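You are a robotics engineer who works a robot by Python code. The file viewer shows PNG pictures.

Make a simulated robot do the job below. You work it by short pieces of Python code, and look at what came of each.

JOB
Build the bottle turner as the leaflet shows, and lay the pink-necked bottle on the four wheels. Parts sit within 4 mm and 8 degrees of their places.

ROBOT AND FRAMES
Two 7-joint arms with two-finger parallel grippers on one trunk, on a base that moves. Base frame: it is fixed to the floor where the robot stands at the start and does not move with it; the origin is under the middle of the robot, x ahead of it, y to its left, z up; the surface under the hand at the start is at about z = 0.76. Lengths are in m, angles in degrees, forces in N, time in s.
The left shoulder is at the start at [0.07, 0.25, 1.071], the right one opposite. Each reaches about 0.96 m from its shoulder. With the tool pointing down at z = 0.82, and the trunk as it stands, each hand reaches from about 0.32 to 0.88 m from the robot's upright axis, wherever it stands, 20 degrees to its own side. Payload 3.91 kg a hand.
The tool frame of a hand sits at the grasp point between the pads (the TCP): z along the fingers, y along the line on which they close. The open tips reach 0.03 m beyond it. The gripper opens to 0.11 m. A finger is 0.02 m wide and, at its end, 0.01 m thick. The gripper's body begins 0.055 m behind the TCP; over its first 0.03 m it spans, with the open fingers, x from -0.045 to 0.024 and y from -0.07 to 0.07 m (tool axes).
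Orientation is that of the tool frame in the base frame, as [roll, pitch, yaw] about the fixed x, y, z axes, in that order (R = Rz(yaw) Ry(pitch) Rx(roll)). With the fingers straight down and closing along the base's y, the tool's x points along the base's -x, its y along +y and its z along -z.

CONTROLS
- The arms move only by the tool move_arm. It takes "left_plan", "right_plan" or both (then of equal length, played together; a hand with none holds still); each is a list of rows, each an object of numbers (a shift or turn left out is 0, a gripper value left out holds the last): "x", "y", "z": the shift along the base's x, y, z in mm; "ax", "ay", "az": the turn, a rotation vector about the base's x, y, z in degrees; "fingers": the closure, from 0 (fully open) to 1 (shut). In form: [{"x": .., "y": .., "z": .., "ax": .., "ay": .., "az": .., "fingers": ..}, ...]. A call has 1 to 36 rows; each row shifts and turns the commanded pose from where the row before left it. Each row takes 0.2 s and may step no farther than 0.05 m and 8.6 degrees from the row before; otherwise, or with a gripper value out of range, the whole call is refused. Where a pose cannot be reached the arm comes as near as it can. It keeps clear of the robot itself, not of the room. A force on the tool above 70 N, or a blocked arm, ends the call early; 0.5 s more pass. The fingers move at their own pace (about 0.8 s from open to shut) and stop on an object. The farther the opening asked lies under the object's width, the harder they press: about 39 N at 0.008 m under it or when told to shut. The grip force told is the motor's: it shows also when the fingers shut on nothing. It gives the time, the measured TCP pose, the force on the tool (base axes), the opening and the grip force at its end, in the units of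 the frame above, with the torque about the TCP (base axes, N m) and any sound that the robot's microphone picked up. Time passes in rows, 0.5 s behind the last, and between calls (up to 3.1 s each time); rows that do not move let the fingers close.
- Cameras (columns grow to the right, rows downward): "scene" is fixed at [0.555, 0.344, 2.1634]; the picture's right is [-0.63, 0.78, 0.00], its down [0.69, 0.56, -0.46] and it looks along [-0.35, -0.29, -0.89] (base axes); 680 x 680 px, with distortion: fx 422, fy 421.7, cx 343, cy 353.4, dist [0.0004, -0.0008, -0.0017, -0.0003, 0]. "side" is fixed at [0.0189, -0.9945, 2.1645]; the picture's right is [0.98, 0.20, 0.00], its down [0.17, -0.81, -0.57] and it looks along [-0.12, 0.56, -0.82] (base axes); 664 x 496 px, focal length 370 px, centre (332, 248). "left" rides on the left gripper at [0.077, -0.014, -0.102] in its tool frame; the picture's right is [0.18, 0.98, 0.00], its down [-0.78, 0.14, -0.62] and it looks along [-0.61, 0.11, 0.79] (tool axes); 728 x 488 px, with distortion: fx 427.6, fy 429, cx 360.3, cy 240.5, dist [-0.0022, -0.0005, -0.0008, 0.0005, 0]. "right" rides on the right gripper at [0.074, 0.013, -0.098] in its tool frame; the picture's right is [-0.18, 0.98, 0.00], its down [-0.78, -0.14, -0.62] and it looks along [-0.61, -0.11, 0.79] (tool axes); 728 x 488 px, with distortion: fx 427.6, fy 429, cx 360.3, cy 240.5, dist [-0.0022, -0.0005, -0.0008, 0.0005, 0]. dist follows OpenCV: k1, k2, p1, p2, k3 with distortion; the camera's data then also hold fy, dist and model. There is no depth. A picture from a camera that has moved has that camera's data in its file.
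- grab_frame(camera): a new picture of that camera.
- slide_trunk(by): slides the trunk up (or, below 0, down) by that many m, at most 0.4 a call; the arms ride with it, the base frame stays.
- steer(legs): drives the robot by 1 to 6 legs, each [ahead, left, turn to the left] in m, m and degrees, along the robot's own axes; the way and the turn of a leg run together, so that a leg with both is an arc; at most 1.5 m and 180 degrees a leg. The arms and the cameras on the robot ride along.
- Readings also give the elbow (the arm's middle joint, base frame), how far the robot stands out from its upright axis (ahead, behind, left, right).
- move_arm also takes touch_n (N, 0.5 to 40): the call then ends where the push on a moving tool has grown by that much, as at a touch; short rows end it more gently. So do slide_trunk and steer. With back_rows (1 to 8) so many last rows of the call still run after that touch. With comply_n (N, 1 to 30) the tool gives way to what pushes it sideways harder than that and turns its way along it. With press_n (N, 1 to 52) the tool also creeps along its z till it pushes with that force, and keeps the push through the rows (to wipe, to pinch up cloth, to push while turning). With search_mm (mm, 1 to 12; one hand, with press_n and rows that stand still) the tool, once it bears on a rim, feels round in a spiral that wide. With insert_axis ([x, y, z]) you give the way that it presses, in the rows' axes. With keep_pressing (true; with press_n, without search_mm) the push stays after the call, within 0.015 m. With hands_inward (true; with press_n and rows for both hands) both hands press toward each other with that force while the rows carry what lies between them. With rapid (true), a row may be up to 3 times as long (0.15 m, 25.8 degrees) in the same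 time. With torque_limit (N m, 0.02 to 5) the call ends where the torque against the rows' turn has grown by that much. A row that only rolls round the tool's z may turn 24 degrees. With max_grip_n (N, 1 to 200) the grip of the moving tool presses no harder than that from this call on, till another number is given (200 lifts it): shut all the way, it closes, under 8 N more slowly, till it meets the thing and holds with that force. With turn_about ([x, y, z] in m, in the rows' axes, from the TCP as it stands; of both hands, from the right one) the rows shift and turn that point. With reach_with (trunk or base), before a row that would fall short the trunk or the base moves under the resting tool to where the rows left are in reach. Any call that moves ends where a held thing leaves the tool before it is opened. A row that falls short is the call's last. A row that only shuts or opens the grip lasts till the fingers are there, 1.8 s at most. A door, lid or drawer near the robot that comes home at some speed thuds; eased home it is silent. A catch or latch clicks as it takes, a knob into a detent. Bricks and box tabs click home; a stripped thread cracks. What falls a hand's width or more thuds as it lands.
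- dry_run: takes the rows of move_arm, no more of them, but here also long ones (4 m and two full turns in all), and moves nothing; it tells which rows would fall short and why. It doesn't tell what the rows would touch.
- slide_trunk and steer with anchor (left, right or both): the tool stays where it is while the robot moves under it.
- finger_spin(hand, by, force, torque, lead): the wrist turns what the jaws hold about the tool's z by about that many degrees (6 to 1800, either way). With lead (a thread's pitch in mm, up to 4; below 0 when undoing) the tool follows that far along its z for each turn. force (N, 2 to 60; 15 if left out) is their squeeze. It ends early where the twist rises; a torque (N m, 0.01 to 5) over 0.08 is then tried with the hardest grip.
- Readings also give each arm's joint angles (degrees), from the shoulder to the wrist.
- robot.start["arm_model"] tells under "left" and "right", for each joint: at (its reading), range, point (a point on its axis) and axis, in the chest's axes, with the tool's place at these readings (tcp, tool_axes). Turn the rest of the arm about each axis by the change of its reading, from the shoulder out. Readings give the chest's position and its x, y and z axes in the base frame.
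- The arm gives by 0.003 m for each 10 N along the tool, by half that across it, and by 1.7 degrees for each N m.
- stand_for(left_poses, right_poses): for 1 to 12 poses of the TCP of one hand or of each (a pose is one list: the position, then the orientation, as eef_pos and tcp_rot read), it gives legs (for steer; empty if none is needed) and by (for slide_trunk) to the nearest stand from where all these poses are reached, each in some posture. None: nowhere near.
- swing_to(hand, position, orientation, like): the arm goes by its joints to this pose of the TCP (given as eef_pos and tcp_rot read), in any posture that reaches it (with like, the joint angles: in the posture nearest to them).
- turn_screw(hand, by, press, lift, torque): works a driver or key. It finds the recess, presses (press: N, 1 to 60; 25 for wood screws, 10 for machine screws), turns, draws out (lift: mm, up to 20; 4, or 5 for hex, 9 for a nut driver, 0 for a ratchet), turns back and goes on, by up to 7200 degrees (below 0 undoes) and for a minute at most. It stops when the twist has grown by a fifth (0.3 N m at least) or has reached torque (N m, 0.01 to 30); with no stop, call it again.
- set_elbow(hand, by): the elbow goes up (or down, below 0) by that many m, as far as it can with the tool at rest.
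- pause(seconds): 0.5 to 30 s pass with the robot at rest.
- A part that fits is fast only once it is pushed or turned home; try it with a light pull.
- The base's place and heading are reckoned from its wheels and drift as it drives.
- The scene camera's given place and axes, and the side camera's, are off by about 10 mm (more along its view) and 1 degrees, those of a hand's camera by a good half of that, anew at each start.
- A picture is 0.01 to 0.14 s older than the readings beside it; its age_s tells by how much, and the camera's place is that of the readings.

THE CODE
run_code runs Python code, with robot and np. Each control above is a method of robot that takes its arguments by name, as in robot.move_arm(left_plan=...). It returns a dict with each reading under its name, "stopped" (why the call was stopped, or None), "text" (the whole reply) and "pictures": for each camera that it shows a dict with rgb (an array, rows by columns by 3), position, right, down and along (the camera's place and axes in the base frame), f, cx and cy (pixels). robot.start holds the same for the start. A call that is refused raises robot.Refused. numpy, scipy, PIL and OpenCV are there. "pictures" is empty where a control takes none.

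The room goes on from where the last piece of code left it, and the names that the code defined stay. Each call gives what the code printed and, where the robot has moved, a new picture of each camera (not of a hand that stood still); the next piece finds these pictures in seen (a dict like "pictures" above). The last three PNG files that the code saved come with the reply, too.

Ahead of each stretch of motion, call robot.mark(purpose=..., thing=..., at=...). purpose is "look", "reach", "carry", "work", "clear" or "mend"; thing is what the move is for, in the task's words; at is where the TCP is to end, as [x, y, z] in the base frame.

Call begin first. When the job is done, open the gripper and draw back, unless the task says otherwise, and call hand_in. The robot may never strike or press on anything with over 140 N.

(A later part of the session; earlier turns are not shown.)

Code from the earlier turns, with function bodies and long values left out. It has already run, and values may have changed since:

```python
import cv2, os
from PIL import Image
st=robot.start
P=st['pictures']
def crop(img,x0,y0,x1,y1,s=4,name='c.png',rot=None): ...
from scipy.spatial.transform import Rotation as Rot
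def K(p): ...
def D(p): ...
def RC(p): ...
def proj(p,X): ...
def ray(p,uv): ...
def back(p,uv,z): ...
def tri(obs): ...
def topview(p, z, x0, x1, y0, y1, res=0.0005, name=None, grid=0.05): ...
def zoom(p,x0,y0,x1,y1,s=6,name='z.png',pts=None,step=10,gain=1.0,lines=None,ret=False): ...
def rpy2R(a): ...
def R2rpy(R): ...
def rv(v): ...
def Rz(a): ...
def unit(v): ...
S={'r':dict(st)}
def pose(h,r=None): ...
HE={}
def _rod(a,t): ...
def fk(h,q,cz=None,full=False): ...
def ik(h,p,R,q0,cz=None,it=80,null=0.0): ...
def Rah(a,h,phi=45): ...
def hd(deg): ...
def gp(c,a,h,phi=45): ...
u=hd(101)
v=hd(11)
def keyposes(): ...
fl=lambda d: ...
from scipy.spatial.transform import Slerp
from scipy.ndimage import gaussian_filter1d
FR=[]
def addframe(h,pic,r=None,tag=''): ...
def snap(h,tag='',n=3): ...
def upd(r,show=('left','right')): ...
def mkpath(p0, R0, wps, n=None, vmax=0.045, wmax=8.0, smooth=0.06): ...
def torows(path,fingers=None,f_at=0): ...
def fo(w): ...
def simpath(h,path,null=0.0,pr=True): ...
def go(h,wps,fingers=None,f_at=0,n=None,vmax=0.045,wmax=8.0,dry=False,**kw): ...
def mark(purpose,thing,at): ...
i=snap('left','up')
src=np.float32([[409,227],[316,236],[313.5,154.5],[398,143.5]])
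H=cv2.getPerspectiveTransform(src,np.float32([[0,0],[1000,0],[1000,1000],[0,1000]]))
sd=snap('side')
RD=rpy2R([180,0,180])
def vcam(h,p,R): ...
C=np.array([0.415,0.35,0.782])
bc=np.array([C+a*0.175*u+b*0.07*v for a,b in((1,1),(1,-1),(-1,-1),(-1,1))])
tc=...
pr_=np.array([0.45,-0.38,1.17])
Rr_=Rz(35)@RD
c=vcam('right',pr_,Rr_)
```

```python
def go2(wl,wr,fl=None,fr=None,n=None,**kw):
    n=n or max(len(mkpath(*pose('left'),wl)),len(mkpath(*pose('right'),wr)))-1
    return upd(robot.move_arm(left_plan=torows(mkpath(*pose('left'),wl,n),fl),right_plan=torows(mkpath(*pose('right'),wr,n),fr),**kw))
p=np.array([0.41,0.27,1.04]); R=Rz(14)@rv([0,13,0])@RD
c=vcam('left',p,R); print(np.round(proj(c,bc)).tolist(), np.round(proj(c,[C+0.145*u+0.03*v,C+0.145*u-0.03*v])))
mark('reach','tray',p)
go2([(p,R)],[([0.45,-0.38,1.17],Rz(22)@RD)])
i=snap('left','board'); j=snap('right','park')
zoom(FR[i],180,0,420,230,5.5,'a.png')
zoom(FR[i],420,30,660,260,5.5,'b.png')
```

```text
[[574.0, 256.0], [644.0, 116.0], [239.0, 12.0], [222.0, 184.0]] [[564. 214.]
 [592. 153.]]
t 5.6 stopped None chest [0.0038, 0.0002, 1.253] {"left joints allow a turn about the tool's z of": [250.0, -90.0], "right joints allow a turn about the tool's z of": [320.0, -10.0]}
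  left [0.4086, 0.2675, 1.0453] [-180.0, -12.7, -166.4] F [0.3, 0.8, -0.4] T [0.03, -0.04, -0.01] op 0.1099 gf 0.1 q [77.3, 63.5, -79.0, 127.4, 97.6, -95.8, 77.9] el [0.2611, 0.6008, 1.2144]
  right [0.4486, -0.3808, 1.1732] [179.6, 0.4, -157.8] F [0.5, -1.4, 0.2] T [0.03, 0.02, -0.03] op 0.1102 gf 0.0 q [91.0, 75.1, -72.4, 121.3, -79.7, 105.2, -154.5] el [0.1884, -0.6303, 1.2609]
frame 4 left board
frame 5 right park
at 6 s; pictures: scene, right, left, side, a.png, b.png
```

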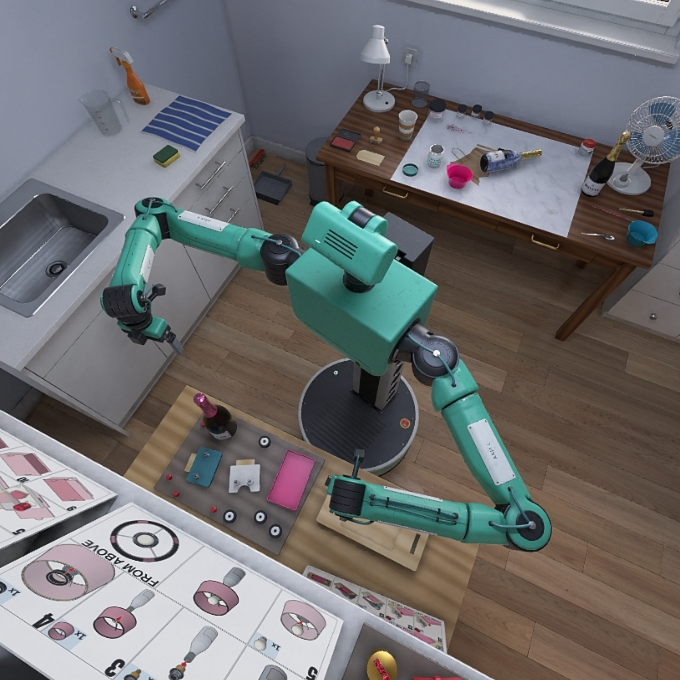

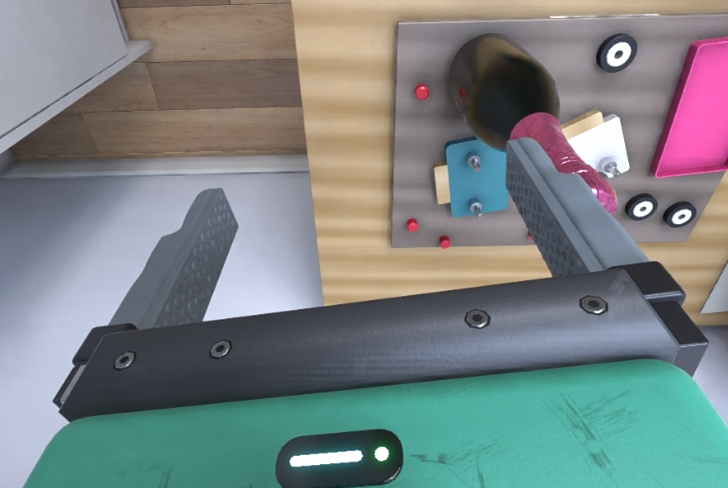

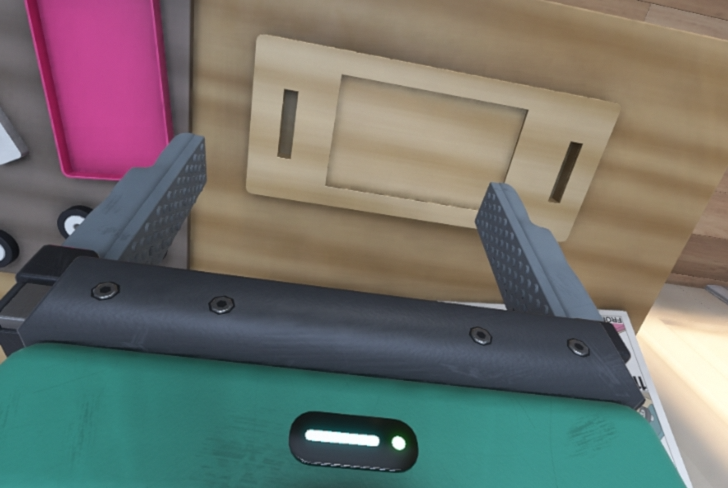

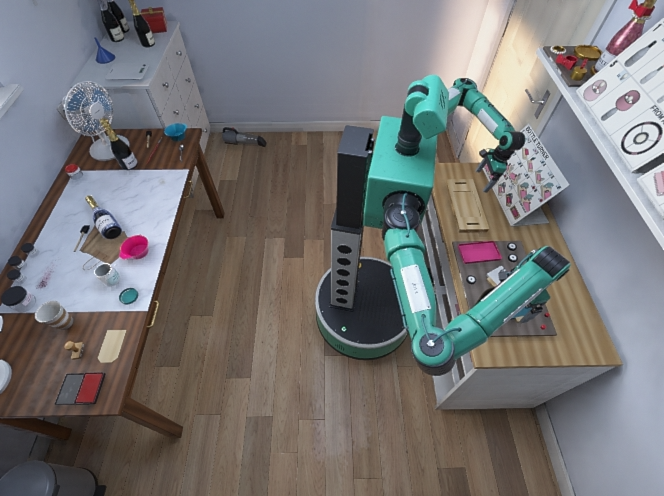

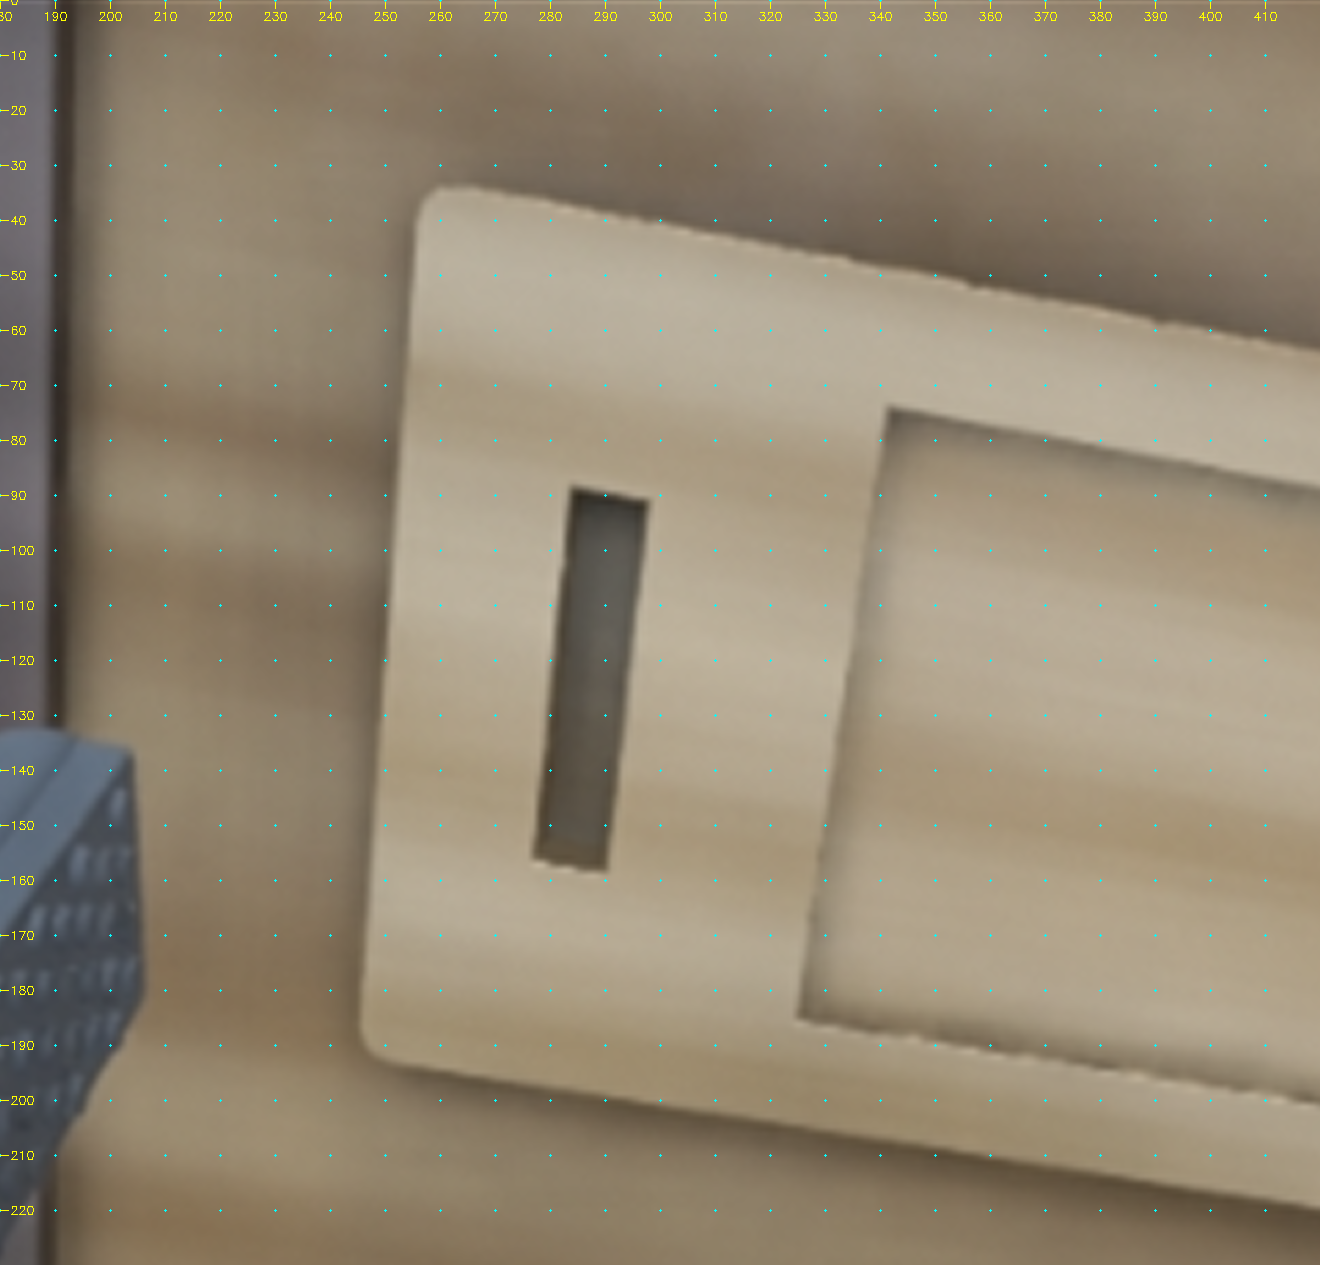

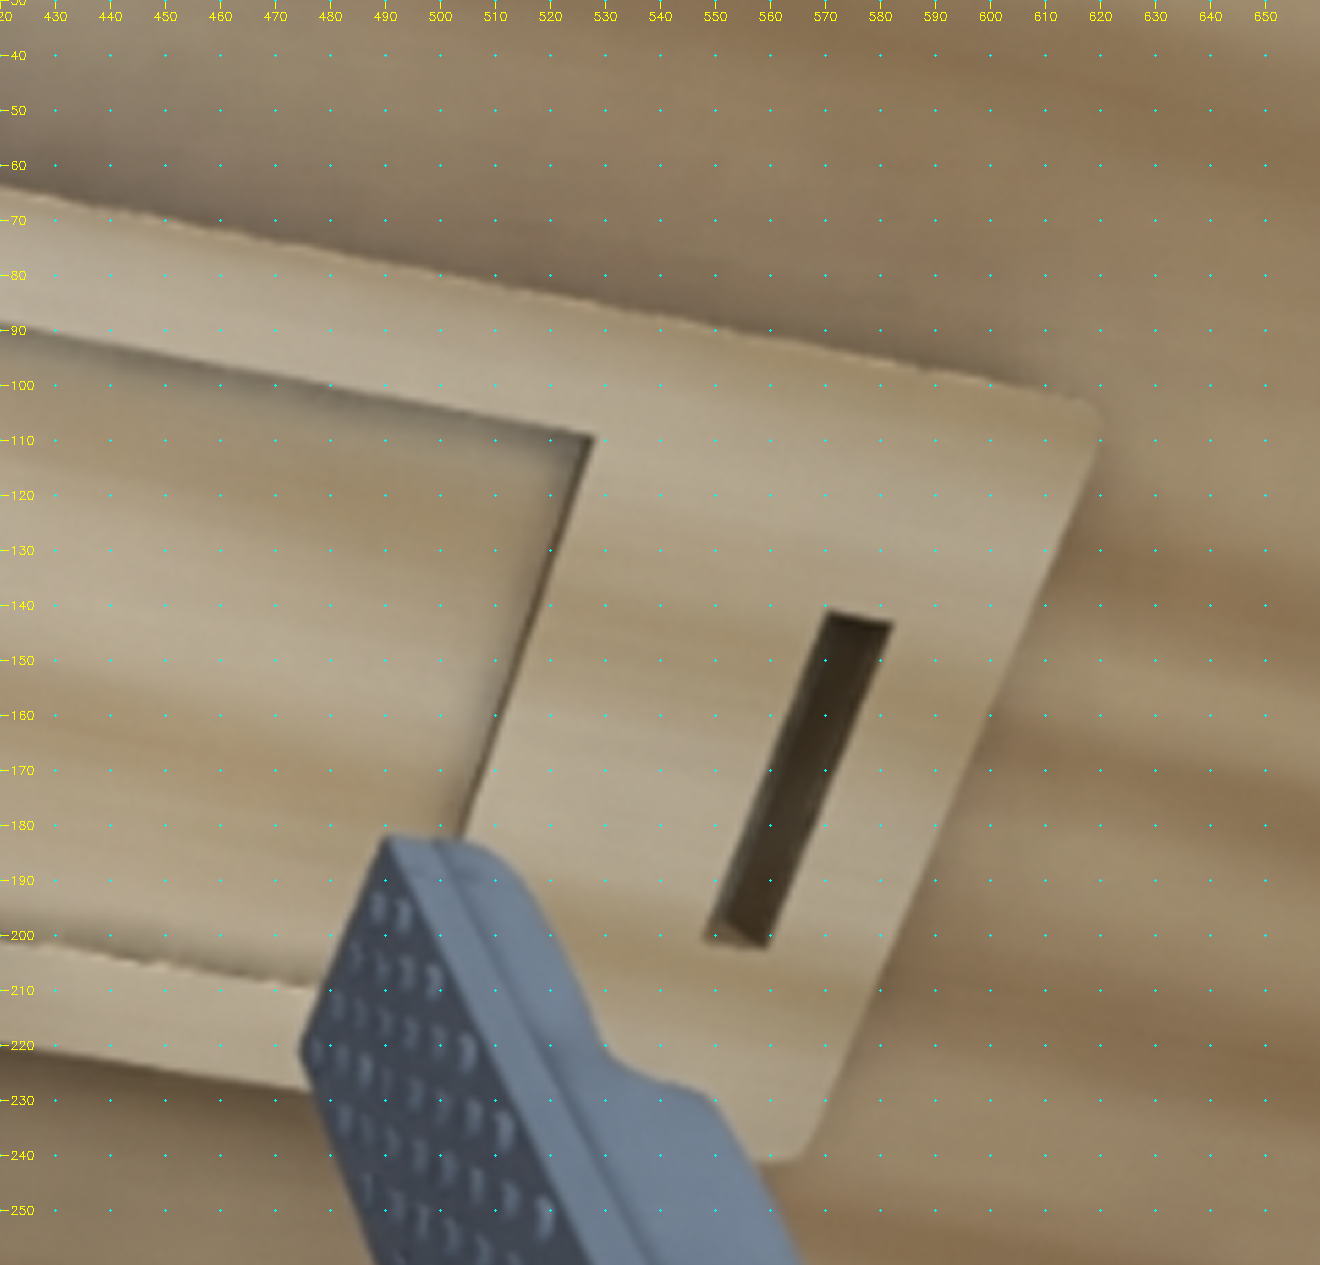

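```python
for f in FR:
    print(f['h'],f['tag'],f['tR'].T@(f['pos0']-f['tp']),Rot.from_matrix((f['RC0']@f['tR'])@HE[f['h']][1].T).as_rotvec(degrees=True))
for h in('left','right'): print(seen[h]['position'],FR[4 if h=='left' else 5]['pos0'])
g=robot.grab_frame(camera='left'); print(g['text'],g['pictures']['left']['position'])
for h in('left','right'):
    p_,R_=fk(h,S['r'][h+'_joint angles']); print(h,p_-pose(h)[0],Rot.from_matrix(R_@pose(h)[1].T).as_rotvec(degrees=True))
print(S['r']['text'])
```

```text
left start [ 0.0764 -0.0143 -0.1014] [0. 0. 0.]
right start [ 0.0733  0.0129 -0.0983] [0. 0. 0.]
left up [ 0.0778 -0.0134 -0.103 ] [-0.007   0.0173 -0.016 ]
right up [ 0.0723  0.013  -0.098 ] [0.0294 0.0047 0.128 ]
left board [ 0.0762 -0.0134 -0.1018] [-0.077  -0.0671 -0.0565]
right park [ 0.0749  0.0125 -0.0982] [-0.0511  0.132   0.1093]
[0.3613 0.2423 1.1614] [0.3613 0.2423 1.1614]
[ 0.3742 -0.3984  1.271 ] [ 0.3742 -0.3984  1.271 ]
taken [0.3613 0.2423 1.1614]
left [-0.0025  0.0005  0.0022] [ 0.0362 -0.1887  0.1082]
right [-0.0031 -0.0005  0.0016] [-0.0229 -0.0205 -0.0121]
clock: 5.6
left_eef_pos: [0.4086, 0.2675, 1.0453]
left_tcp_rot: [-180.0, -12.7, -166.4]
left_ft_force: [0.3, 0.8, -0.4]
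left_torque: [0.03, -0.04, -0.01]
left_opening: 0.1099
left_grip_force: 0.1
left_joint angles: [77.3, 63.5, -79.0, 127.4, 97.6, -95.8, 77.9]
left_elbow: [0.2611, 0.6008, 1.2144]
right_eef_pos: [0.4486, -0.3808, 1.1732]
right_tcp_rot: [179.6, 0.4, -157.8]
right_ft_force: [0.5, -1.4, 0.2]
right_torque: [0.03, 0.02, -0.03]
right_opening: 0.1102
right_grip_force: 0.0
right_joint angles: [91.0, 75.1, -72.4, 121.3, -79.7, 105.2, -154.5]
right_elbow: [0.1884, -0.6303, 1.2609]
left joints allow a turn about the tool's z of: [250.0, -90.0]
right joints allow a turn about the tool's z of: [320.0, -10.0]
trunk travel left (down, up): [-0.686, 0.254]
robot x, y, heading: [0.0041, -0.0002, -0.1]
stands out: [0.509, 0.29, 0.672, 0.709]
chest position: [0.0038, 0.0002, 1.253]
chest axes: [[1.0, 0.0, -0.0028], [0.0, 1.0, 0.0003], [0.0028, -0.0003, 1.0]]
at 6 s; pictures: none, as the robot has not moved
```

```python
print(FR[2]['pos0']-FR[0]['pos0'],FR[3]['pos0']-FR[1]['pos0'],Rot.from_matrix(FR[2]['RC0'].T@FR[0]['RC0']).as_rotvec(degrees=True),Rot.from_matrix(FR[3]['RC0'].T@FR[1]['RC0']).as_rotvec(degrees=True))
zoom(FR[4],0,100,200,280,6,'a.png')
zoom(FR[2],0,0,340,130,4,'b.png',step=20)
zoom(FR[5],380,10,728,260,4,'c.png',step=20)
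```

```text
[-0.0009  0.      0.1783] [0.0012 0.0004 0.1787] [-0.005   0.1062 -0.0233] [-0.1862  0.086   0.0985]
at 6 s; pictures: a.png, b.png, c.png
```

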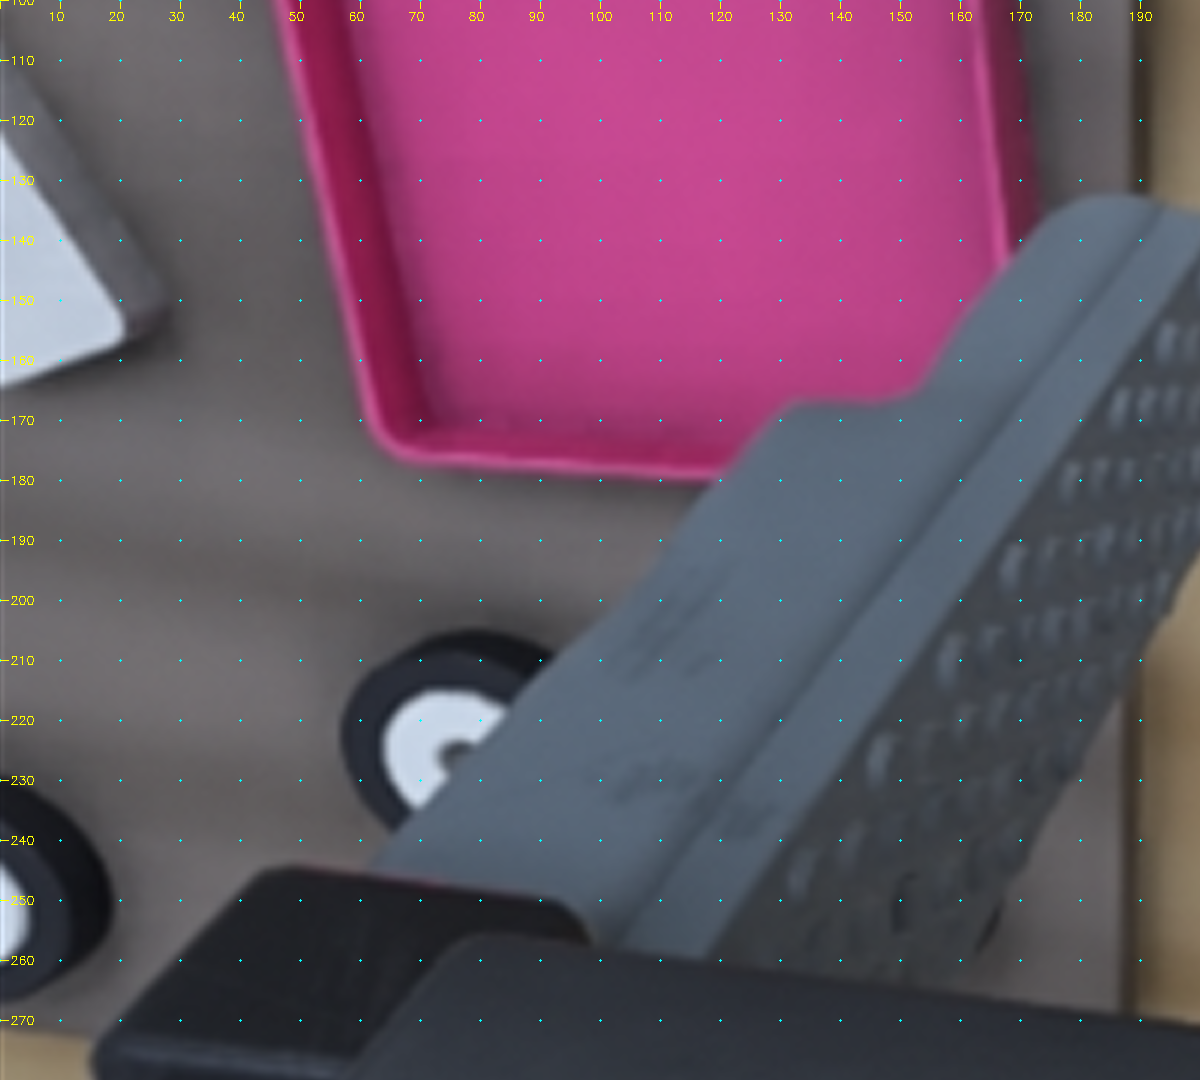

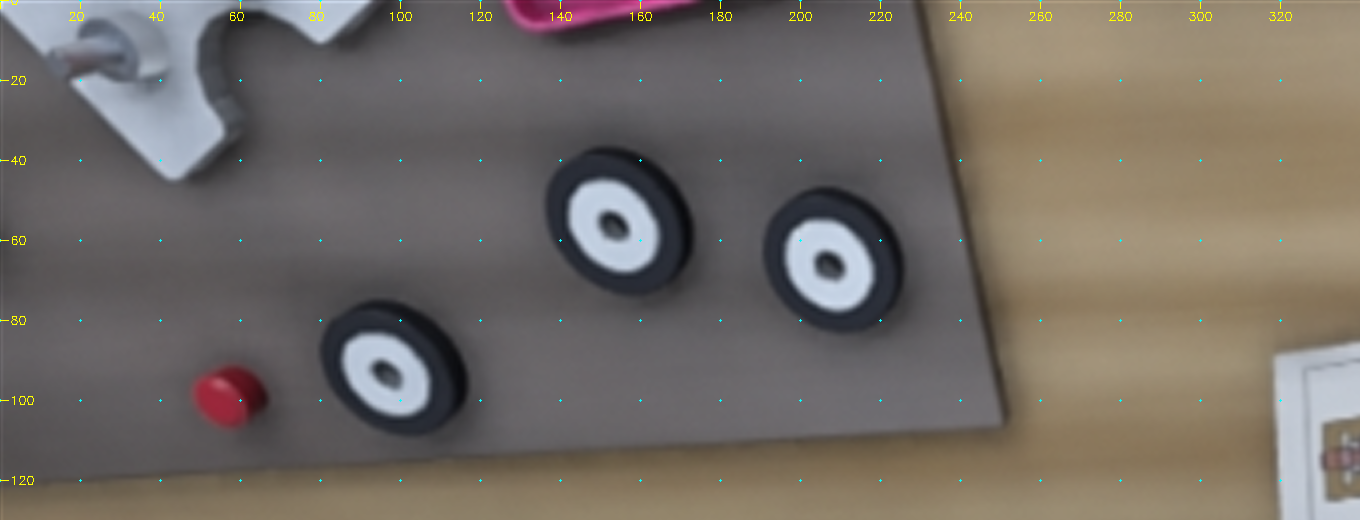

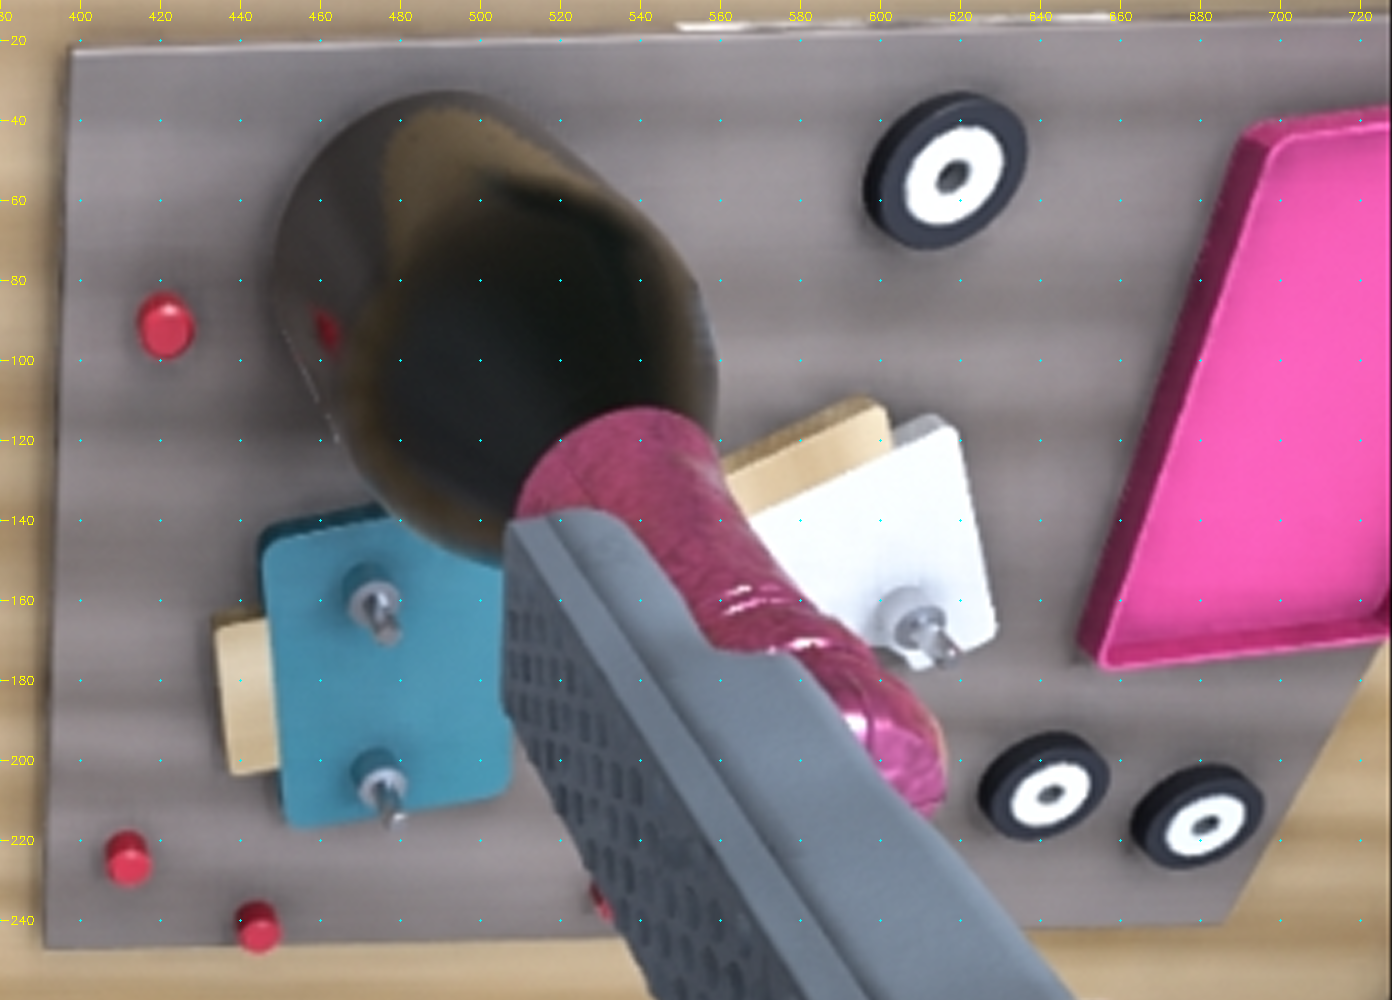

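```python
src=r'''
from scipy.ndimage import map_coordinates
import scipy.sparse as sp, scipy.sparse.linalg as spl, time
PV={}; PP={}
def par(n,v,s):
    PV[n]=float(v); PP[n]=(float(v),float(s))
def par6(n,st_,sr,v=None):
    v=np.zeros(6) if v is None else v; sg=np.r_[np.broadcast_to(st_,3),np.broadcast_to(sr,3)]
    for k in range(6): par('%s%d'%(n,k),v[k],sg[k])
def g6(g,n): return np.array([g(n+'0'),g(n+'1'),g(n+'2')]),frv(g(n+'3'),g(n+'4'),g(n+'5'))
def frv(a,b,c):
    t=(a*a+b*b+c*c)**.5
    return np.eye(3) if t<1e-12 else _rod((a/t,b/t,c/t),t*np.pi/180)
G=lambda n:PV[n]
def tcpof(i,g=G):
    f=FR[i]; dt,dR=g6(g,'f%d_'%i); p=f['mp']+dt; R=dR@f['mR']
    if f.get('stand'):
        s=f['stand']; Q=frv(0,0,g(s+'a')); c=np.array([0.45,0.2,0]); p=Q@(p-c)+c+[g(s+'x'),g(s+'y'),0]; R=Q@R
    return p,R
def heof(h,g=G):
    dt,dR=g6(g,'he'+h); return HEn[h][0]+dt, dR@HEn[h][1]
def camof(i,g=G):
    p,R=tcpof(i,g); t,Rc=heof(FR[i]['h'],g); return p+R@t,Rc@R.T
def cam(i):
    d=dict(FR[i]); o,M=camof(i); d['position']=o; d['right'],d['down'],d['along']=M; return d
def pj(o,M,X):
    Xc=(X-o)@M.T; z=np.maximum(Xc[:,2],1e-3); x=Xc[:,0]/z; y=Xc[:,1]/z; r2=np.minimum(x*x+y*y,3)
    rad=1-0.0022*r2-0.0005*r2*r2; p1,p2=-0.0008,0.0005
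    xc=np.clip(x,-2,2); yc=np.clip(y,-2,2)
    return np.c_[427.6*(x*rad+2*p1*xc*yc+p2*(r2+2*xc*xc))+360.3,429.0*(y*rad+p1*(r2+2*yc*yc)+2*p2*xc*yc)+240.5]
def regframe(i):
    f=FR[i]; t,Rc=HEn[f['h']]; R2=f['RC0'].T@Rc; p2=f['pos0']-R2@t
    f['mp']=(p2+f['tp'])/2; f['mR']=Rot.from_matrix([R2,f['tR']]).mean().as_matrix()
    par6('f%d_'%i,0.0009,0.12); f['objs']=dict(WORLD); f['stand']=S.get('stand')
    f['im']=cv2.GaussianBlur(f['rgb'].astype(np.float32),(0,0),0.6)
# prim: (kind, cx,cy,hx,hy,z0,z1, corner, edges) kind B box, C cyl, b/c hole rim only
def sh_wheel(g): return [('C',0,0,g('wr'),g('wr'),0,g('wt'),0,'tbs'),('c',0,0,g('wh'),g('wh'),0,g('wt'),0,'tb'),('c',0,0,g('wo'),g('wo'),0,g('wt'),0,'tb')]
def sh_cap(g): return [('C',0,0,g('cr'),g('cr'),0,g('ch'),0,'tbs')]
def sh_mat(g): return [('B',0,0,g('mhx'),g('mhy'),-g('mt'),0,0.002,'tb')]
def sh_tray(g): return [('B',0,0,g('thx'),g('thy'),0,g('th'),0.008,'TB')]
def sh_plate(k):
    def f(g):   # origin: middle of the shoulder line on the back face; x toward the tenon, z along the axles
        t=g('pt'); H=g(k+'H'); o=[('B',-H/2,0,H/2,g(k+'W'),0,t,0.007 if k=='T' else 0.004,'tb'+('n' if k=='W' else '')),('B',g('nl')/2,0,g('nl')/2,g('nw'),0,t,0.003,'tb')]
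        for s in(-1,1):
            o+=[('C',-g(k+'a'),s*g(k+'s'),g('kr'),g('kr'),t,t+g(k+'k'),0,'ts'),('C',-g(k+'a'),s*g(k+'s'),g('ar'),g('ar'),t+g(k+'k'),t+g(k+'k')+g('al'),0,'ts')]
        return o
    return f
def sh_board(g): return [('B',0,0,g('bhx'),g('bhy'),-g('bt'),0,0.008,'t'),('b',g('sT'),0,g('shx'),g('shy'),0,0,0.001,'t'),('b',g('sW'),0,g('shx'),g('shy'),0,0,0.001,'t'),('b',g('rc'),0,g('rhx'),g('rhy'),0,0,0.002,'t')]
def onmat(n,yaw=True): return lambda g,i:(np.array([g(n+'x'),g(n+'y'),g('zm')]),frv(0,0,g(n+'yaw')) if yaw else np.eye(3))
def boardpose(n): return lambda g,i:(np.array([g(n+'x'),g(n+'y'),g('zb')]),frv(0,0,g(n+'yaw')))
def hits(pr,o,d):   # does o + s d, s in (0,1), pass through the primitive
    k,cx,cy,hx,hy,z0,z1=pr[:7]; e=0.00025; o=o-[cx,cy,(z0+z1)/2]; hh=np.array([hx-e,hy-e,(z1-z0)/2-e]); d=np.where(np.abs(d)<1e-12,1e-12,d)
    t1=(-hh-o)/d; t2=(hh-o)/d; lo=np.minimum(t1,t2); hi=np.maximum(t1,t2)
    if k=='B': a=lo.max(1); b=hi.min(1)
    else:
        A=(d[:,:2]**2).sum(1); B=d[:,:2]@o[:2]; Cc=o[:2]@o[:2]-hh[0]**2; ds=B*B-A*Cc; sq=np.sqrt(np.maximum(ds,0))
        a=np.maximum((-B-sq)/A,lo[:,2]); b=np.where(ds>0,np.minimum((-B+sq)/A,hi[:,2]),-1)
    return (np.maximum(a,0)<np.minimum(b,1))
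def samples(prs,ol,step):
    out=[]
    for j,(k,cx,cy,hx,hy,z0,z1,cr,ed) in enumerate(prs):
        for ch,c in(('t',1),('b',0)):
            sil=ch.upper() in ed
            if not(ch in ed or sil): continue
            facing=(ol[2]>z1) if c else (ol[2]<z0)
            if k in'bc' and not facing: continue
            if k in'Bb':
                for ax,(h1,h2,c2) in enumerate(((hx,hy,cy),(hy,hx,cx))):
                    n=int(np.clip(2*(h1-cr)/step,2,22))
                    for s in(-1,1):
                        if sil and ((s*(ol[1-ax]-c2)>h2)==facing): continue
                        for w in np.linspace(-1,1,n)*(h1-cr)/h1:
                            if 'n' in ed and ax==1 and s==-1 and abs(w*h1)<0.024: continue
                            out.append((j,w,s,c,1,0,0) if ax==0 else (j,s,w,c,0,1,0))
            else:
                n=int(np.clip(2*np.pi*hx/step*1.3,10,36))
                for t in np.arange(n)*2*np.pi/n: out.append((j,np.cos(t),np.sin(t),c,-np.sin(t),np.cos(t),0))
        if 's' in ed:
            dd=np.hypot(ol[0]-cx,ol[1]-cy)
            if dd>hx*1.5:
                t0=np.arctan2(ol[1]-cy,ol[0]-cx); dt=np.arccos(hx/dd); n=int(np.clip((z1-z0)*dd/np.linalg.norm(ol)/step*1.5,1,8))
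                for t in(t0-dt,t0+dt):
                    for c in (np.arange(n)+.5)/n: out.append((j,np.cos(t),np.sin(t),c,0,0,1))
    return np.array(out,float).reshape(-1,7)
def locs(prs,sm):
    A=np.array([p[1:7] for p in prs])[sm[:,0].astype(int)]
    return np.c_[A[:,0]+sm[:,1]*A[:,2],A[:,1]+sm[:,2]*A[:,3],A[:,4]+sm[:,3]*(A[:,5]-A[:,4])]
def bodyline(h,x): return (250+x*0.1155) if h=='left' else (343-x*0.1215)
def fingerprims(f,m=0.0012):
    o=[]; h=f['h']
    for s in(-1,1):
        y0=f['op']/2+G('fy')-m*0.5
        o.append(('B',0,s*(y0+0.0065),G('fw')+m,0.0065,-0.07,G('fz')+m)); o.append(('B',0,s*(y0+0.009),G('fw')+m+0.001,0.009,-0.07,G('fz')-0.015))
    return o
def visible(i,name,steppx=4):
    f=FR[i]; o,M=camof(i); shp,pl=f['objs'][name]; t,R=pl(G,i); prs=shp(G); ol=R.T@(o-t)
    sm=samples(prs,ol,max(np.linalg.norm(ol),0.12)/428*steppx); X=locs(prs,sm)@R.T+t
    uv=pj(o,M,X); ok=(((X-o)@M[2])>0.03)&(uv[:,0]>5)&(uv[:,0]<722)&(uv[:,1]>5)&(uv[:,1]<bodyline(f['h'],uv[:,0])-9)
    for n2,(s2,p2) in f['objs'].items():
        t2,R2=p2(G,i)
        for pr in s2(G):
            if pr[0] in'BC': ok&=~hits(pr,R2.T@(o-t2),(X-o)@R2)
    t2,R2=tcpof(i)
    for pr in fingerprims(f): ok&=~hits(pr,R2.T@(o-t2),(X-o)@R2)
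    tg=pj(o,M,X+0.0005*sm[:,4:]@R.T)-uv; nn=np.linalg.norm(tg,axis=1,keepdims=True); tg/=np.maximum(nn,1e-9)
    return sm[ok],uv[ok],tg[ok]
def findedge(im,uv,tg,W,thr=4):
    nr=np.c_[-tg[:,1],tg[:,0]]; s=np.arange(-W-1,W+1.01,0.25); prof=0
    for k in(-1,0,1):
        q=uv[:,None]+nr[:,None]*s[None,:,None]+0.8*k*tg[:,None]
        prof=prof+cv2.remap(im,q[...,0].astype(np.float32),q[...,1].astype(np.float32),cv2.INTER_CUBIC,borderMode=cv2.BORDER_REPLICATE)/3
    gm=np.linalg.norm(gaussian_filter1d(prof,1.6,axis=1,order=1),axis=2)*4/1.732
    pk=np.zeros_like(gm); pk[:,1:-1]=(gm[:,1:-1]>=gm[:,:-2])&(gm[:,1:-1]>gm[:,2:]); pk[:,np.abs(s)>W]=0
    sc=pk*np.sqrt(gm)*np.exp(-0.5*(s/(0.7*W))**2); j=np.clip(sc.argmax(1),1,len(s)-2); ii=np.arange(len(uv))
    a,b,c=gm[ii,j-1],gm[ii,j],gm[ii,j+1]; off=s[j]+0.25*np.clip(0.5*(a-c)/np.minimum(a-2*b+c,-1e-9),-1,1)
    ok=(sc.max(1)>0)&(b>thr)
    return ok,uv+nr*off[:,None],nr,np.clip(b/15,0.25,1)
OBS={}; EXTRA={}
def assoc(i,W=3,names=None,thr=4):
    f=FR[i]
    for name in names or f['objs']:
        if name.startswith('_') or name in f.get('skip',()): continue
        OBS.pop((i,name),None); sm,uv,tg=visible(i,name)
        if len(sm)<3: continue
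        ok,pt,nr,w=findedge(f['im'],uv,tg,W,thr)
        if ok.sum()<3: continue
        def res(g,i=i,name=name,sm=sm[ok],pt=pt[ok],nr=nr[ok],w=w[ok]):
            shp,pl=FR[i]['objs'][name]; t,R=pl(g,i); o,M=camof(i,g)
            return ((pj(o,M,locs(shp(g),sm)@R.T+t)-pt)*nr).sum(1)*w/0.7
        OBS[(i,name)]=res
def ptobs(i,name,loc,uv,sig=1.0,key=None):
    def res(g):
        t,R=tcpof(i,g) if name=='tool' else FR[i]['objs'][name][1](g,i); o,M=camof(i,g)
        return (pj(o,M,(R@np.array(loc(g))+t)[None])[0]-uv)/sig
    EXTRA[(i,name,key or len(EXTRA))]=res
def solve(its=4,free=None,frames=None,c=0.8,pr=True):
    fs=[(k,f,True) for k,f in OBS.items()]+[(k,f,False) for k,f in EXTRA.items()]
    if frames is not None: fs=[x for x in fs if x[0][0] in frames or not isinstance(x[0][0],int)]
    names=[n for n in PV if free is None or free(n)]; ix={n:k for k,n in enumerate(names)}; sg=np.array([PP[n][1] for n in names]); mu=np.array([PP[n][0] for n in names])
    for it in range(its):
        x=np.array([PV[n] for n in names]); H=np.eye(len(names)); b=-(x-mu)/sg; al=[]
        for k,f,rob in fs:
            used=set()
            def gt(n): used.add(n); return PV[n]
            r0=np.atleast_1d(f(gt)); us=[n for n in used if n in ix]
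            if rob: al.append(r0)
            if not us: continue
            J=np.empty((len(r0),len(us)))
            for m,n in enumerate(us):
                v0=PV[n]; e=PP[n][1]*1e-4; PV[n]=v0+e; J[:,m]=(f(G)-r0)/1e-4; PV[n]=v0
            w=1/(1+(r0/c)**2) if rob else np.ones(len(r0)); id_=[ix[n] for n in us]
            H[np.ix_(id_,id_)]+=J.T@(J*w[:,None]); b[id_]-=J.T@(w*r0)
        dx=np.linalg.solve(H,b)
        for n,k in ix.items(): PV[n]+=dx[k]*sg[k]
    S['sd']=dict(zip(names,np.sqrt(np.diag(np.linalg.inv(H)))*sg))
    if pr and al: al=np.concatenate(al); print('n',len(al),'median|r|',round(float(np.median(np.abs(al))),3))
def show(*pre):
    for p_ in pre:
        print('  '.join('%s=%.4f(%.4f)'%(n,PV[n],S['sd'].get(n,0)) for n in PV if (n in p_ if isinstance(p_,(list,tuple)) else n.startswith(p_))))
def overlay(i,box=(0,0,728,345),s=2,name='a.png',gain=1.0,rot=False):
    a=zoom(FR[i],*box,s,None,step=50 if s<3 else 20,ret=True,gain=gain)
    for n in FR[i]['objs']:
        if n.startswith('_'): continue
        for q in visible(i,n,3)[1]: cv2.circle(a,(int((q[0]-box[0])*s*16),int((q[1]-box[1])*s*16)),16 if s<4 else 26,(0,255,0),-1,cv2.LINE_AA,4)
    Image.fromarray(a).save(name)
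'''
open('ba.py','w').write(src); exec(src)
HEn={'left':(np.array([0.0768,-0.0137,-0.102]),HE['left'][1]),'right':(np.array([0.0737,0.0128,-0.0982]),HE['right'][1])}
for h in HEn: par6('he'+h,0.007,0.7)
for n,v_,s in [('wr',.0185,.003),('wt',.011,.004),('wh',.012,.002),('wo',.004,.001),('cr',.007,.002),('ch',.017,.004),('zm',.765,.01),('mhx',.155,.02),('mhy',.22,.02),('mt',.005,.003),('thx',.085,.01),('thy',.047,.005),('th',.014,.004),('pt',.01,.003),('nl',.017,.004),('nw',.03,.003),('kr',.008,.002),('ar',.0035,.001),('al',.024,.005),('TH',.075,.01),('TW',.055,.005),('Ta',.025,.005),('Ts',.036,.005),('Tk',.014,.005),('WH',.082,.01),('WW',.045,.005),('Wa',.058,.005),('Ws',.021,.005),('Wk',.014,.005),('zb',.782,.01),('bhx',.17,.01),('bhy',.068,.01),('bt',.022,.002),('sT',.142,.01),('sW',-.136,.01),('shx',.0055,.002),('shy',.031,.003),('rc',-.005,.01),('rhx',.087,.01),('rhy',.049,.005),('fw',.01,.001),('fz',.03,.004),('fy',0,.002)]: par(n,v_,s)
WORLD={}
for n,x,y in [('w1',.617,.125),('w2',.617,.062),('w3',.675,-.01),('w4',.435,-.09),('c1',.695,-.063),('c2',.735,-.187),('c3',.715,-.243),('c4',.53,-.29)]:
    par(n+'x',x,.03); par(n+'y',y,.03); WORLD[n]=(sh_wheel if n[0]=='w' else sh_cap,onmat(n,False))
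for n,x,y,a,s in [('mat',.565,-.08,13,sh_mat),('tray',.47,.063,20,sh_tray),('teal',.635,-.215,-67,sh_plate('T')),('white',.535,-.082,-138,sh_plate('W'))]:
    par(n+'x',x,.03); par(n+'y',y,.03); par(n+'yaw',a,10); WORLD[n]=(s,onmat(n))
par('B0x',.415,.03); par('B0y',.35,.03); par('B0yaw',101,10); WORLD['board']=(sh_board,boardpose('B0'))
par('botx',.495,.02); par('boty',-.225,.02)
WORLD['_bottle']=(lambda g:[('C',0,0,.05,.05,0,.15,0,''),('C',0,0,.038,.038,.15,.19,0,''),('C',0,0,.024,.024,.19,.31,0,'')],onmat('bot',False))
for i in range(len(FR)): regframe(i)
wt=lambda g:[0,0,g('wt')]; ct=lambda g:[0,0,g('ch')]
for i,n,uv in [(0,'w1',(148.3,124.4)),(0,'w2',(72.3,111.8)),(2,'w1',(207.3,66.3)),(2,'w2',(153.4,56.3)),(2,'w3',(96.6,93.5)),(4,'w1',(76.5,226.5)),(1,'w3',(493.4,222)),(1,'w2',(578.5,158.5)),(1,'w1',(653,148)),(3,'w3',(460,143)),(3,'w2',(520,90)),(3,'w1',(573,81)),(5,'w4',(618,53.6)),(5,'w2',(642.5,208.3)),(5,'w1',(681.4,216))]: ptobs(i,n,wt,np.array(uv))
for i,n,uv in [(1,'c1',(441,244)),(1,'c2',(330.7,288)),(1,'c3',(276.7,281.5)),(5,'c3',(412,226.5)),(5,'c2',(444.5,243.5)),(5,'c4',(421.5,92.5)),(2,'c1',(55,100)),(3,'c1',(421.5,161)),(3,'c2',(337.5,200)),(3,'c3',(296,194.5))]: ptobs(i,n,ct,np.array(uv))
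for i,n,k,s,uv,uv2 in [(1,'teal','T',-1,(279.7,185.5),(276,198.5)),(1,'teal','T',1,(326.7,238),(325.3,252)),(5,'teal','T',-1,(473.5,161),(477,167.5)),(5,'teal','T',1,(475.3,207),(478.7,215)),(1,'white','W',1,(439,161),(442.5,172.5)),(1,'white','W',-1,(476,122.5),(481.5,134.5)),(5,'white','W',-1,(610,167),(616.5,174))]:
    ptobs(i,n,lambda g,k=k,s=s:[-g(k+'a'),s*g(k+'s'),g('pt')+g(k+'k')],np.array(uv)); ptobs(i,n,lambda g,k=k,s=s:[-g(k+'a'),s*g(k+'s'),g('pt')+g(k+'k')+g('al')],np.array(uv2))
for k,a,b,uv in [('sW',-1,1,(283.6,88.3)),('sW',1,1,(298.2,91)),('sW',1,-1,(290.4,158.5)),('sW',-1,-1,(276.7,156.2)),('sT',-1,1,(570.3,140.8)),('sT',1,1,(582.6,143.2)),('sT',1,-1,(559.4,202.6)),('sT',-1,-1,(547.4,201))]:
    ptobs(4,'board',lambda g,k=k,a=a,b=b:[g(k)+a*g('shx'),b*g('shy'),0],np.array(uv))
for a,b,uv in [(-1,1,(341.3,73.8)),(1,1,(528.4,109.3)),(-1,-1,(324.8,185.2))]: ptobs(4,'board',lambda g,a=a,b=b:[g('rc')+a*g('rhx'),b*g('rhy'),0],np.array(uv))
for i,a,b,uv in [(4,-1,1,(256.3,32.5)),(4,1,1,(622.5,103.5)),(4,-1,-1,(244.8,192.2)),(4,1,-1,(564.5,242)),(0,-1,-1,(236,17.5))]: ptobs(i,'board',lambda g,a=a,b=b:[a*g('bhx'),b*g('bhy'),0],np.array(uv))
for i,a,b,uv in [(0,1,-1,(29,49.5)),(0,1,1,(148.5,27)),(4,1,-1,(62,177)),(1,1,-1,(564,111)),(5,1,-1,(654,177.5)),(5,-1,-1,(697,45))]: ptobs(i,'tray',lambda g,a=a,b=b:[a*g('thx'),b*g('thy'),g('th')],np.array(uv),1.5)
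for i,a,b,uv in [(0,1,1,(211.5,172.3)),(2,1,1,(250.5,106.3)),(1,1,-1,(278,307)),(5,1,-1,(391,247)),(5,-1,-1,(398,22.5)),(5,1,1,(685.5,241))]: ptobs(i,'mat',lambda g,a=a,b=b:[a*g('mhx'),b*g('mhy'),0],np.array(uv))
for i,uvs in [(0,[(204,136),(206.3,180),(490,181.7),(474.3,221)]),(1,[(221,187.5),(238,226),(506.5,140.5),(505,185)])]:
    for (sy,sx),uv in zip([(-1,1),(-1,-1),(1,1),(1,-1)],uvs): ptobs(i,'tool',lambda g,sx=sx,sy=sy:[sx*g('fw'),sy*(0.055+g('fy')),g('fz')],np.array(uv),0.7)
t0=time.time(); solve(6); print(time.time()-t0)
for k,f in EXTRA.items():
    r_=f(G)
    if np.abs(r_).max()>1.2: print(k,r_)
show('heleft','heright',['fw','fz','fy','zm','zb','wt','ch','th','pt','Tk','Wk','al','Ts','Ws'],'w','c','tray','B0')
```

```text
0.5283510684967041
(0, 'w1', 0) [-15.3487  -1.1302]
(0, 'w2', 1) [-4.3976  0.8694]
(2, 'w1', 2) [-7.3025 -0.8961]
(4, 'w1', 5) [29.1956  9.2328]
(1, 'w2', 7) [2.0893 0.5522]
(1, 'w1', 8) [-4.7785  0.3649]
(3, 'w2', 10) [ 1.9899 -0.124 ]
(3, 'w1', 11) [-2.9728  0.355 ]
(5, 'w2', 13) [1.7249 0.7002]
(5, 'w1', 14) [-1.8539 -0.3867]
(2, 'c1', 21) [ 1.2473 -1.355 ]
(4, 'board', 50) [-6.245  -1.8966]
(4, 'board', 52) [-5.0942 -0.5641]
(0, 'board', 54) [10.1473 -3.7584]
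(0, 'tray', 55) [9.6367 2.6107]
(0, 'tray', 56) [0.3184 1.4108]
(4, 'tray', 57) [-12.4979  -8.3496]
(1, 'tray', 58) [ 3.8933 -1.6035]
(5, 'tray', 60) [-1.3038 -0.4087]
(0, 'mat', 61) [-2.1727  0.5974]
(2, 'mat', 62) [1.2648 1.5566]
(1, 'mat', 63) [ 1.4636 -1.3657]
(5, 'mat', 64) [-0.1571 -1.5027]
(5, 'mat', 65) [-1.3534 -0.0347]
(5, 'mat', 66) [1.9169 0.2201]
(0, 'tool', 67) [ 0.5168 -2.1062]
(0, 'tool', 68) [ 0.4968 -1.5042]
(0, 'tool', 69) [-0.2744  1.8634]
(0, 'tool', 70) [-0.7885  1.4179]
heleft0=-0.0030(0.0018)  heleft1=0.0084(0.0008)  heleft2=-0.0067(0.0030)  heleft3=-0.5870(0.2800)  heleft4=1.2662(0.2583)  heleft5=0.4294(0.1262)
heright0=0.0007(0.0019)  heright1=0.0028(0.0007)  heright2=-0.0080(0.0029)  heright3=0.1546(0.2422)  heright4=1.0699(0.1886)  heright5=0.2797(0.1217)
wt=0.0162(0.0013)  ch=0.0180(0.0016)  zm=0.7629(0.0037)  th=0.0103(0.0016)  pt=0.0110(0.0024)  al=0.0207(0.0010)  Ts=0.0355(0.0005)  Tk=0.0170(0.0026)  Ws=0.0215(0.0005)  Wk=0.0136(0.0028)  zb=0.8210(0.0052)  fw=0.0083(0.0002)  fz=0.0206(0.0031)  fy=-0.0068(0.0011)
wr=0.0185(0.0030)  wt=0.0162(0.0013)  wh=0.0120(0.0020)  wo=0.0040(0.0010)  w1x=0.6227(0.0021)  w1y=0.1115(0.0014)  w2x=0.6229(0.0021)  w2y=0.0561(0.0014)  w3x=0.6792(0.0023)  w3y=-0.0195(0.0015)  w4x=0.4445(0.0022)  w4y=-0.0957(0.0017)  whitex=0.5401(0.0043)  whitey=-0.0887(0.0036)  whiteyaw=-138.3674(1.1626)
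cr=0.0070(0.0020)  ch=0.0180(0.0016)  c1x=0.6961(0.0023)  c1y=-0.0722(0.0015)  c2x=0.7369(0.0025)  c2y=-0.1972(0.0016)  c3x=0.7170(0.0024)  c3y=-0.2536(0.0016)  c4x=0.5291(0.0022)  c4y=-0.2957(0.0016)
trayx=0.4816(0.0021)  trayy=0.0593(0.0015)  trayyaw=20.6225(0.5385)
B0x=0.4147(0.0020)  B0y=0.3464(0.0016)  B0yaw=104.2539(0.1961)
at 6 s; pictures: none, as the robot has not moved
```

```python
del EXTRA[(4,'w1',5)]; ptobs(4,'w2',wt,np.array((76.5,226.5)),key='a')
def bad(th=1.2):
    for k,f in EXTRA.items():
        r_=f(G)
        if np.abs(r_).max()>th: print(k,r_)
solve(6); bad()
show('heleft','heright',['fw','fz','fy','zm','zb','wt','ch','th','pt','Tk','Wk','al','Ts','Ws'],'w','c','tray','B0')
overlay(1,name='a.png'); overlay(4,name='b.png'); overlay(5,name='c.png')
```

```text
heleft0=0.0045(0.0019)  heleft1=0.0058(0.0009)  heleft2=-0.0075(0.0030)  heleft3=-0.4284(0.2826)  heleft4=0.6884(0.2593)  heleft5=-0.1751(0.1263)
heright0=0.0087(0.0019)  heright1=0.0014(0.0007)  heright2=-0.0095(0.0030)  heright3=-0.0098(0.2420)  heright4=0.1241(0.1887)  heright5=0.1125(0.1212)
wt=0.0116(0.0013)  ch=0.0135(0.0016)  zm=0.7612(0.0037)  th=0.0154(0.0016)  pt=0.0106(0.0024)  al=0.0209(0.0010)  Ts=0.0360(0.0005)  Tk=0.0155(0.0026)  Ws=0.0217(0.0005)  Wk=0.0143(0.0029)  zb=0.7753(0.0054)  fw=0.0091(0.0002)  fz=0.0327(0.0031)  fy=-0.0019(0.0011)
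wr=0.0185(0.0030)  wt=0.0116(0.0013)  wh=0.0120(0.0020)  wo=0.0040(0.0010)  w1x=0.6183(0.0021)  w1y=0.1303(0.0014)  w2x=0.6176(0.0021)  w2y=0.0665(0.0013)  w3x=0.6754(0.0023)  w3y=-0.0089(0.0014)  w4x=0.4363(0.0022)  w4y=-0.0864(0.0017)  whitex=0.5325(0.0043)  whitey=-0.0815(0.0036)  whiteyaw=-138.2551(1.1728)
cr=0.0070(0.0020)  ch=0.0135(0.0016)  c1x=0.6925(0.0023)  c1y=-0.0624(0.0014)  c2x=0.7341(0.0025)  c2y=-0.1896(0.0016)  c3x=0.7137(0.0024)  c3y=-0.2469(0.0016)  c4x=0.5228(0.0022)  c4y=-0.2910(0.0016)
trayx=0.4727(0.0021)  trayy=0.0676(0.0015)  trayyaw=19.1211(0.5267)
B0x=0.4127(0.0021)  B0y=0.3523(0.0018)  B0yaw=103.1751(0.1951)
at 6 s; pictures: a.png, b.png, c.png
```

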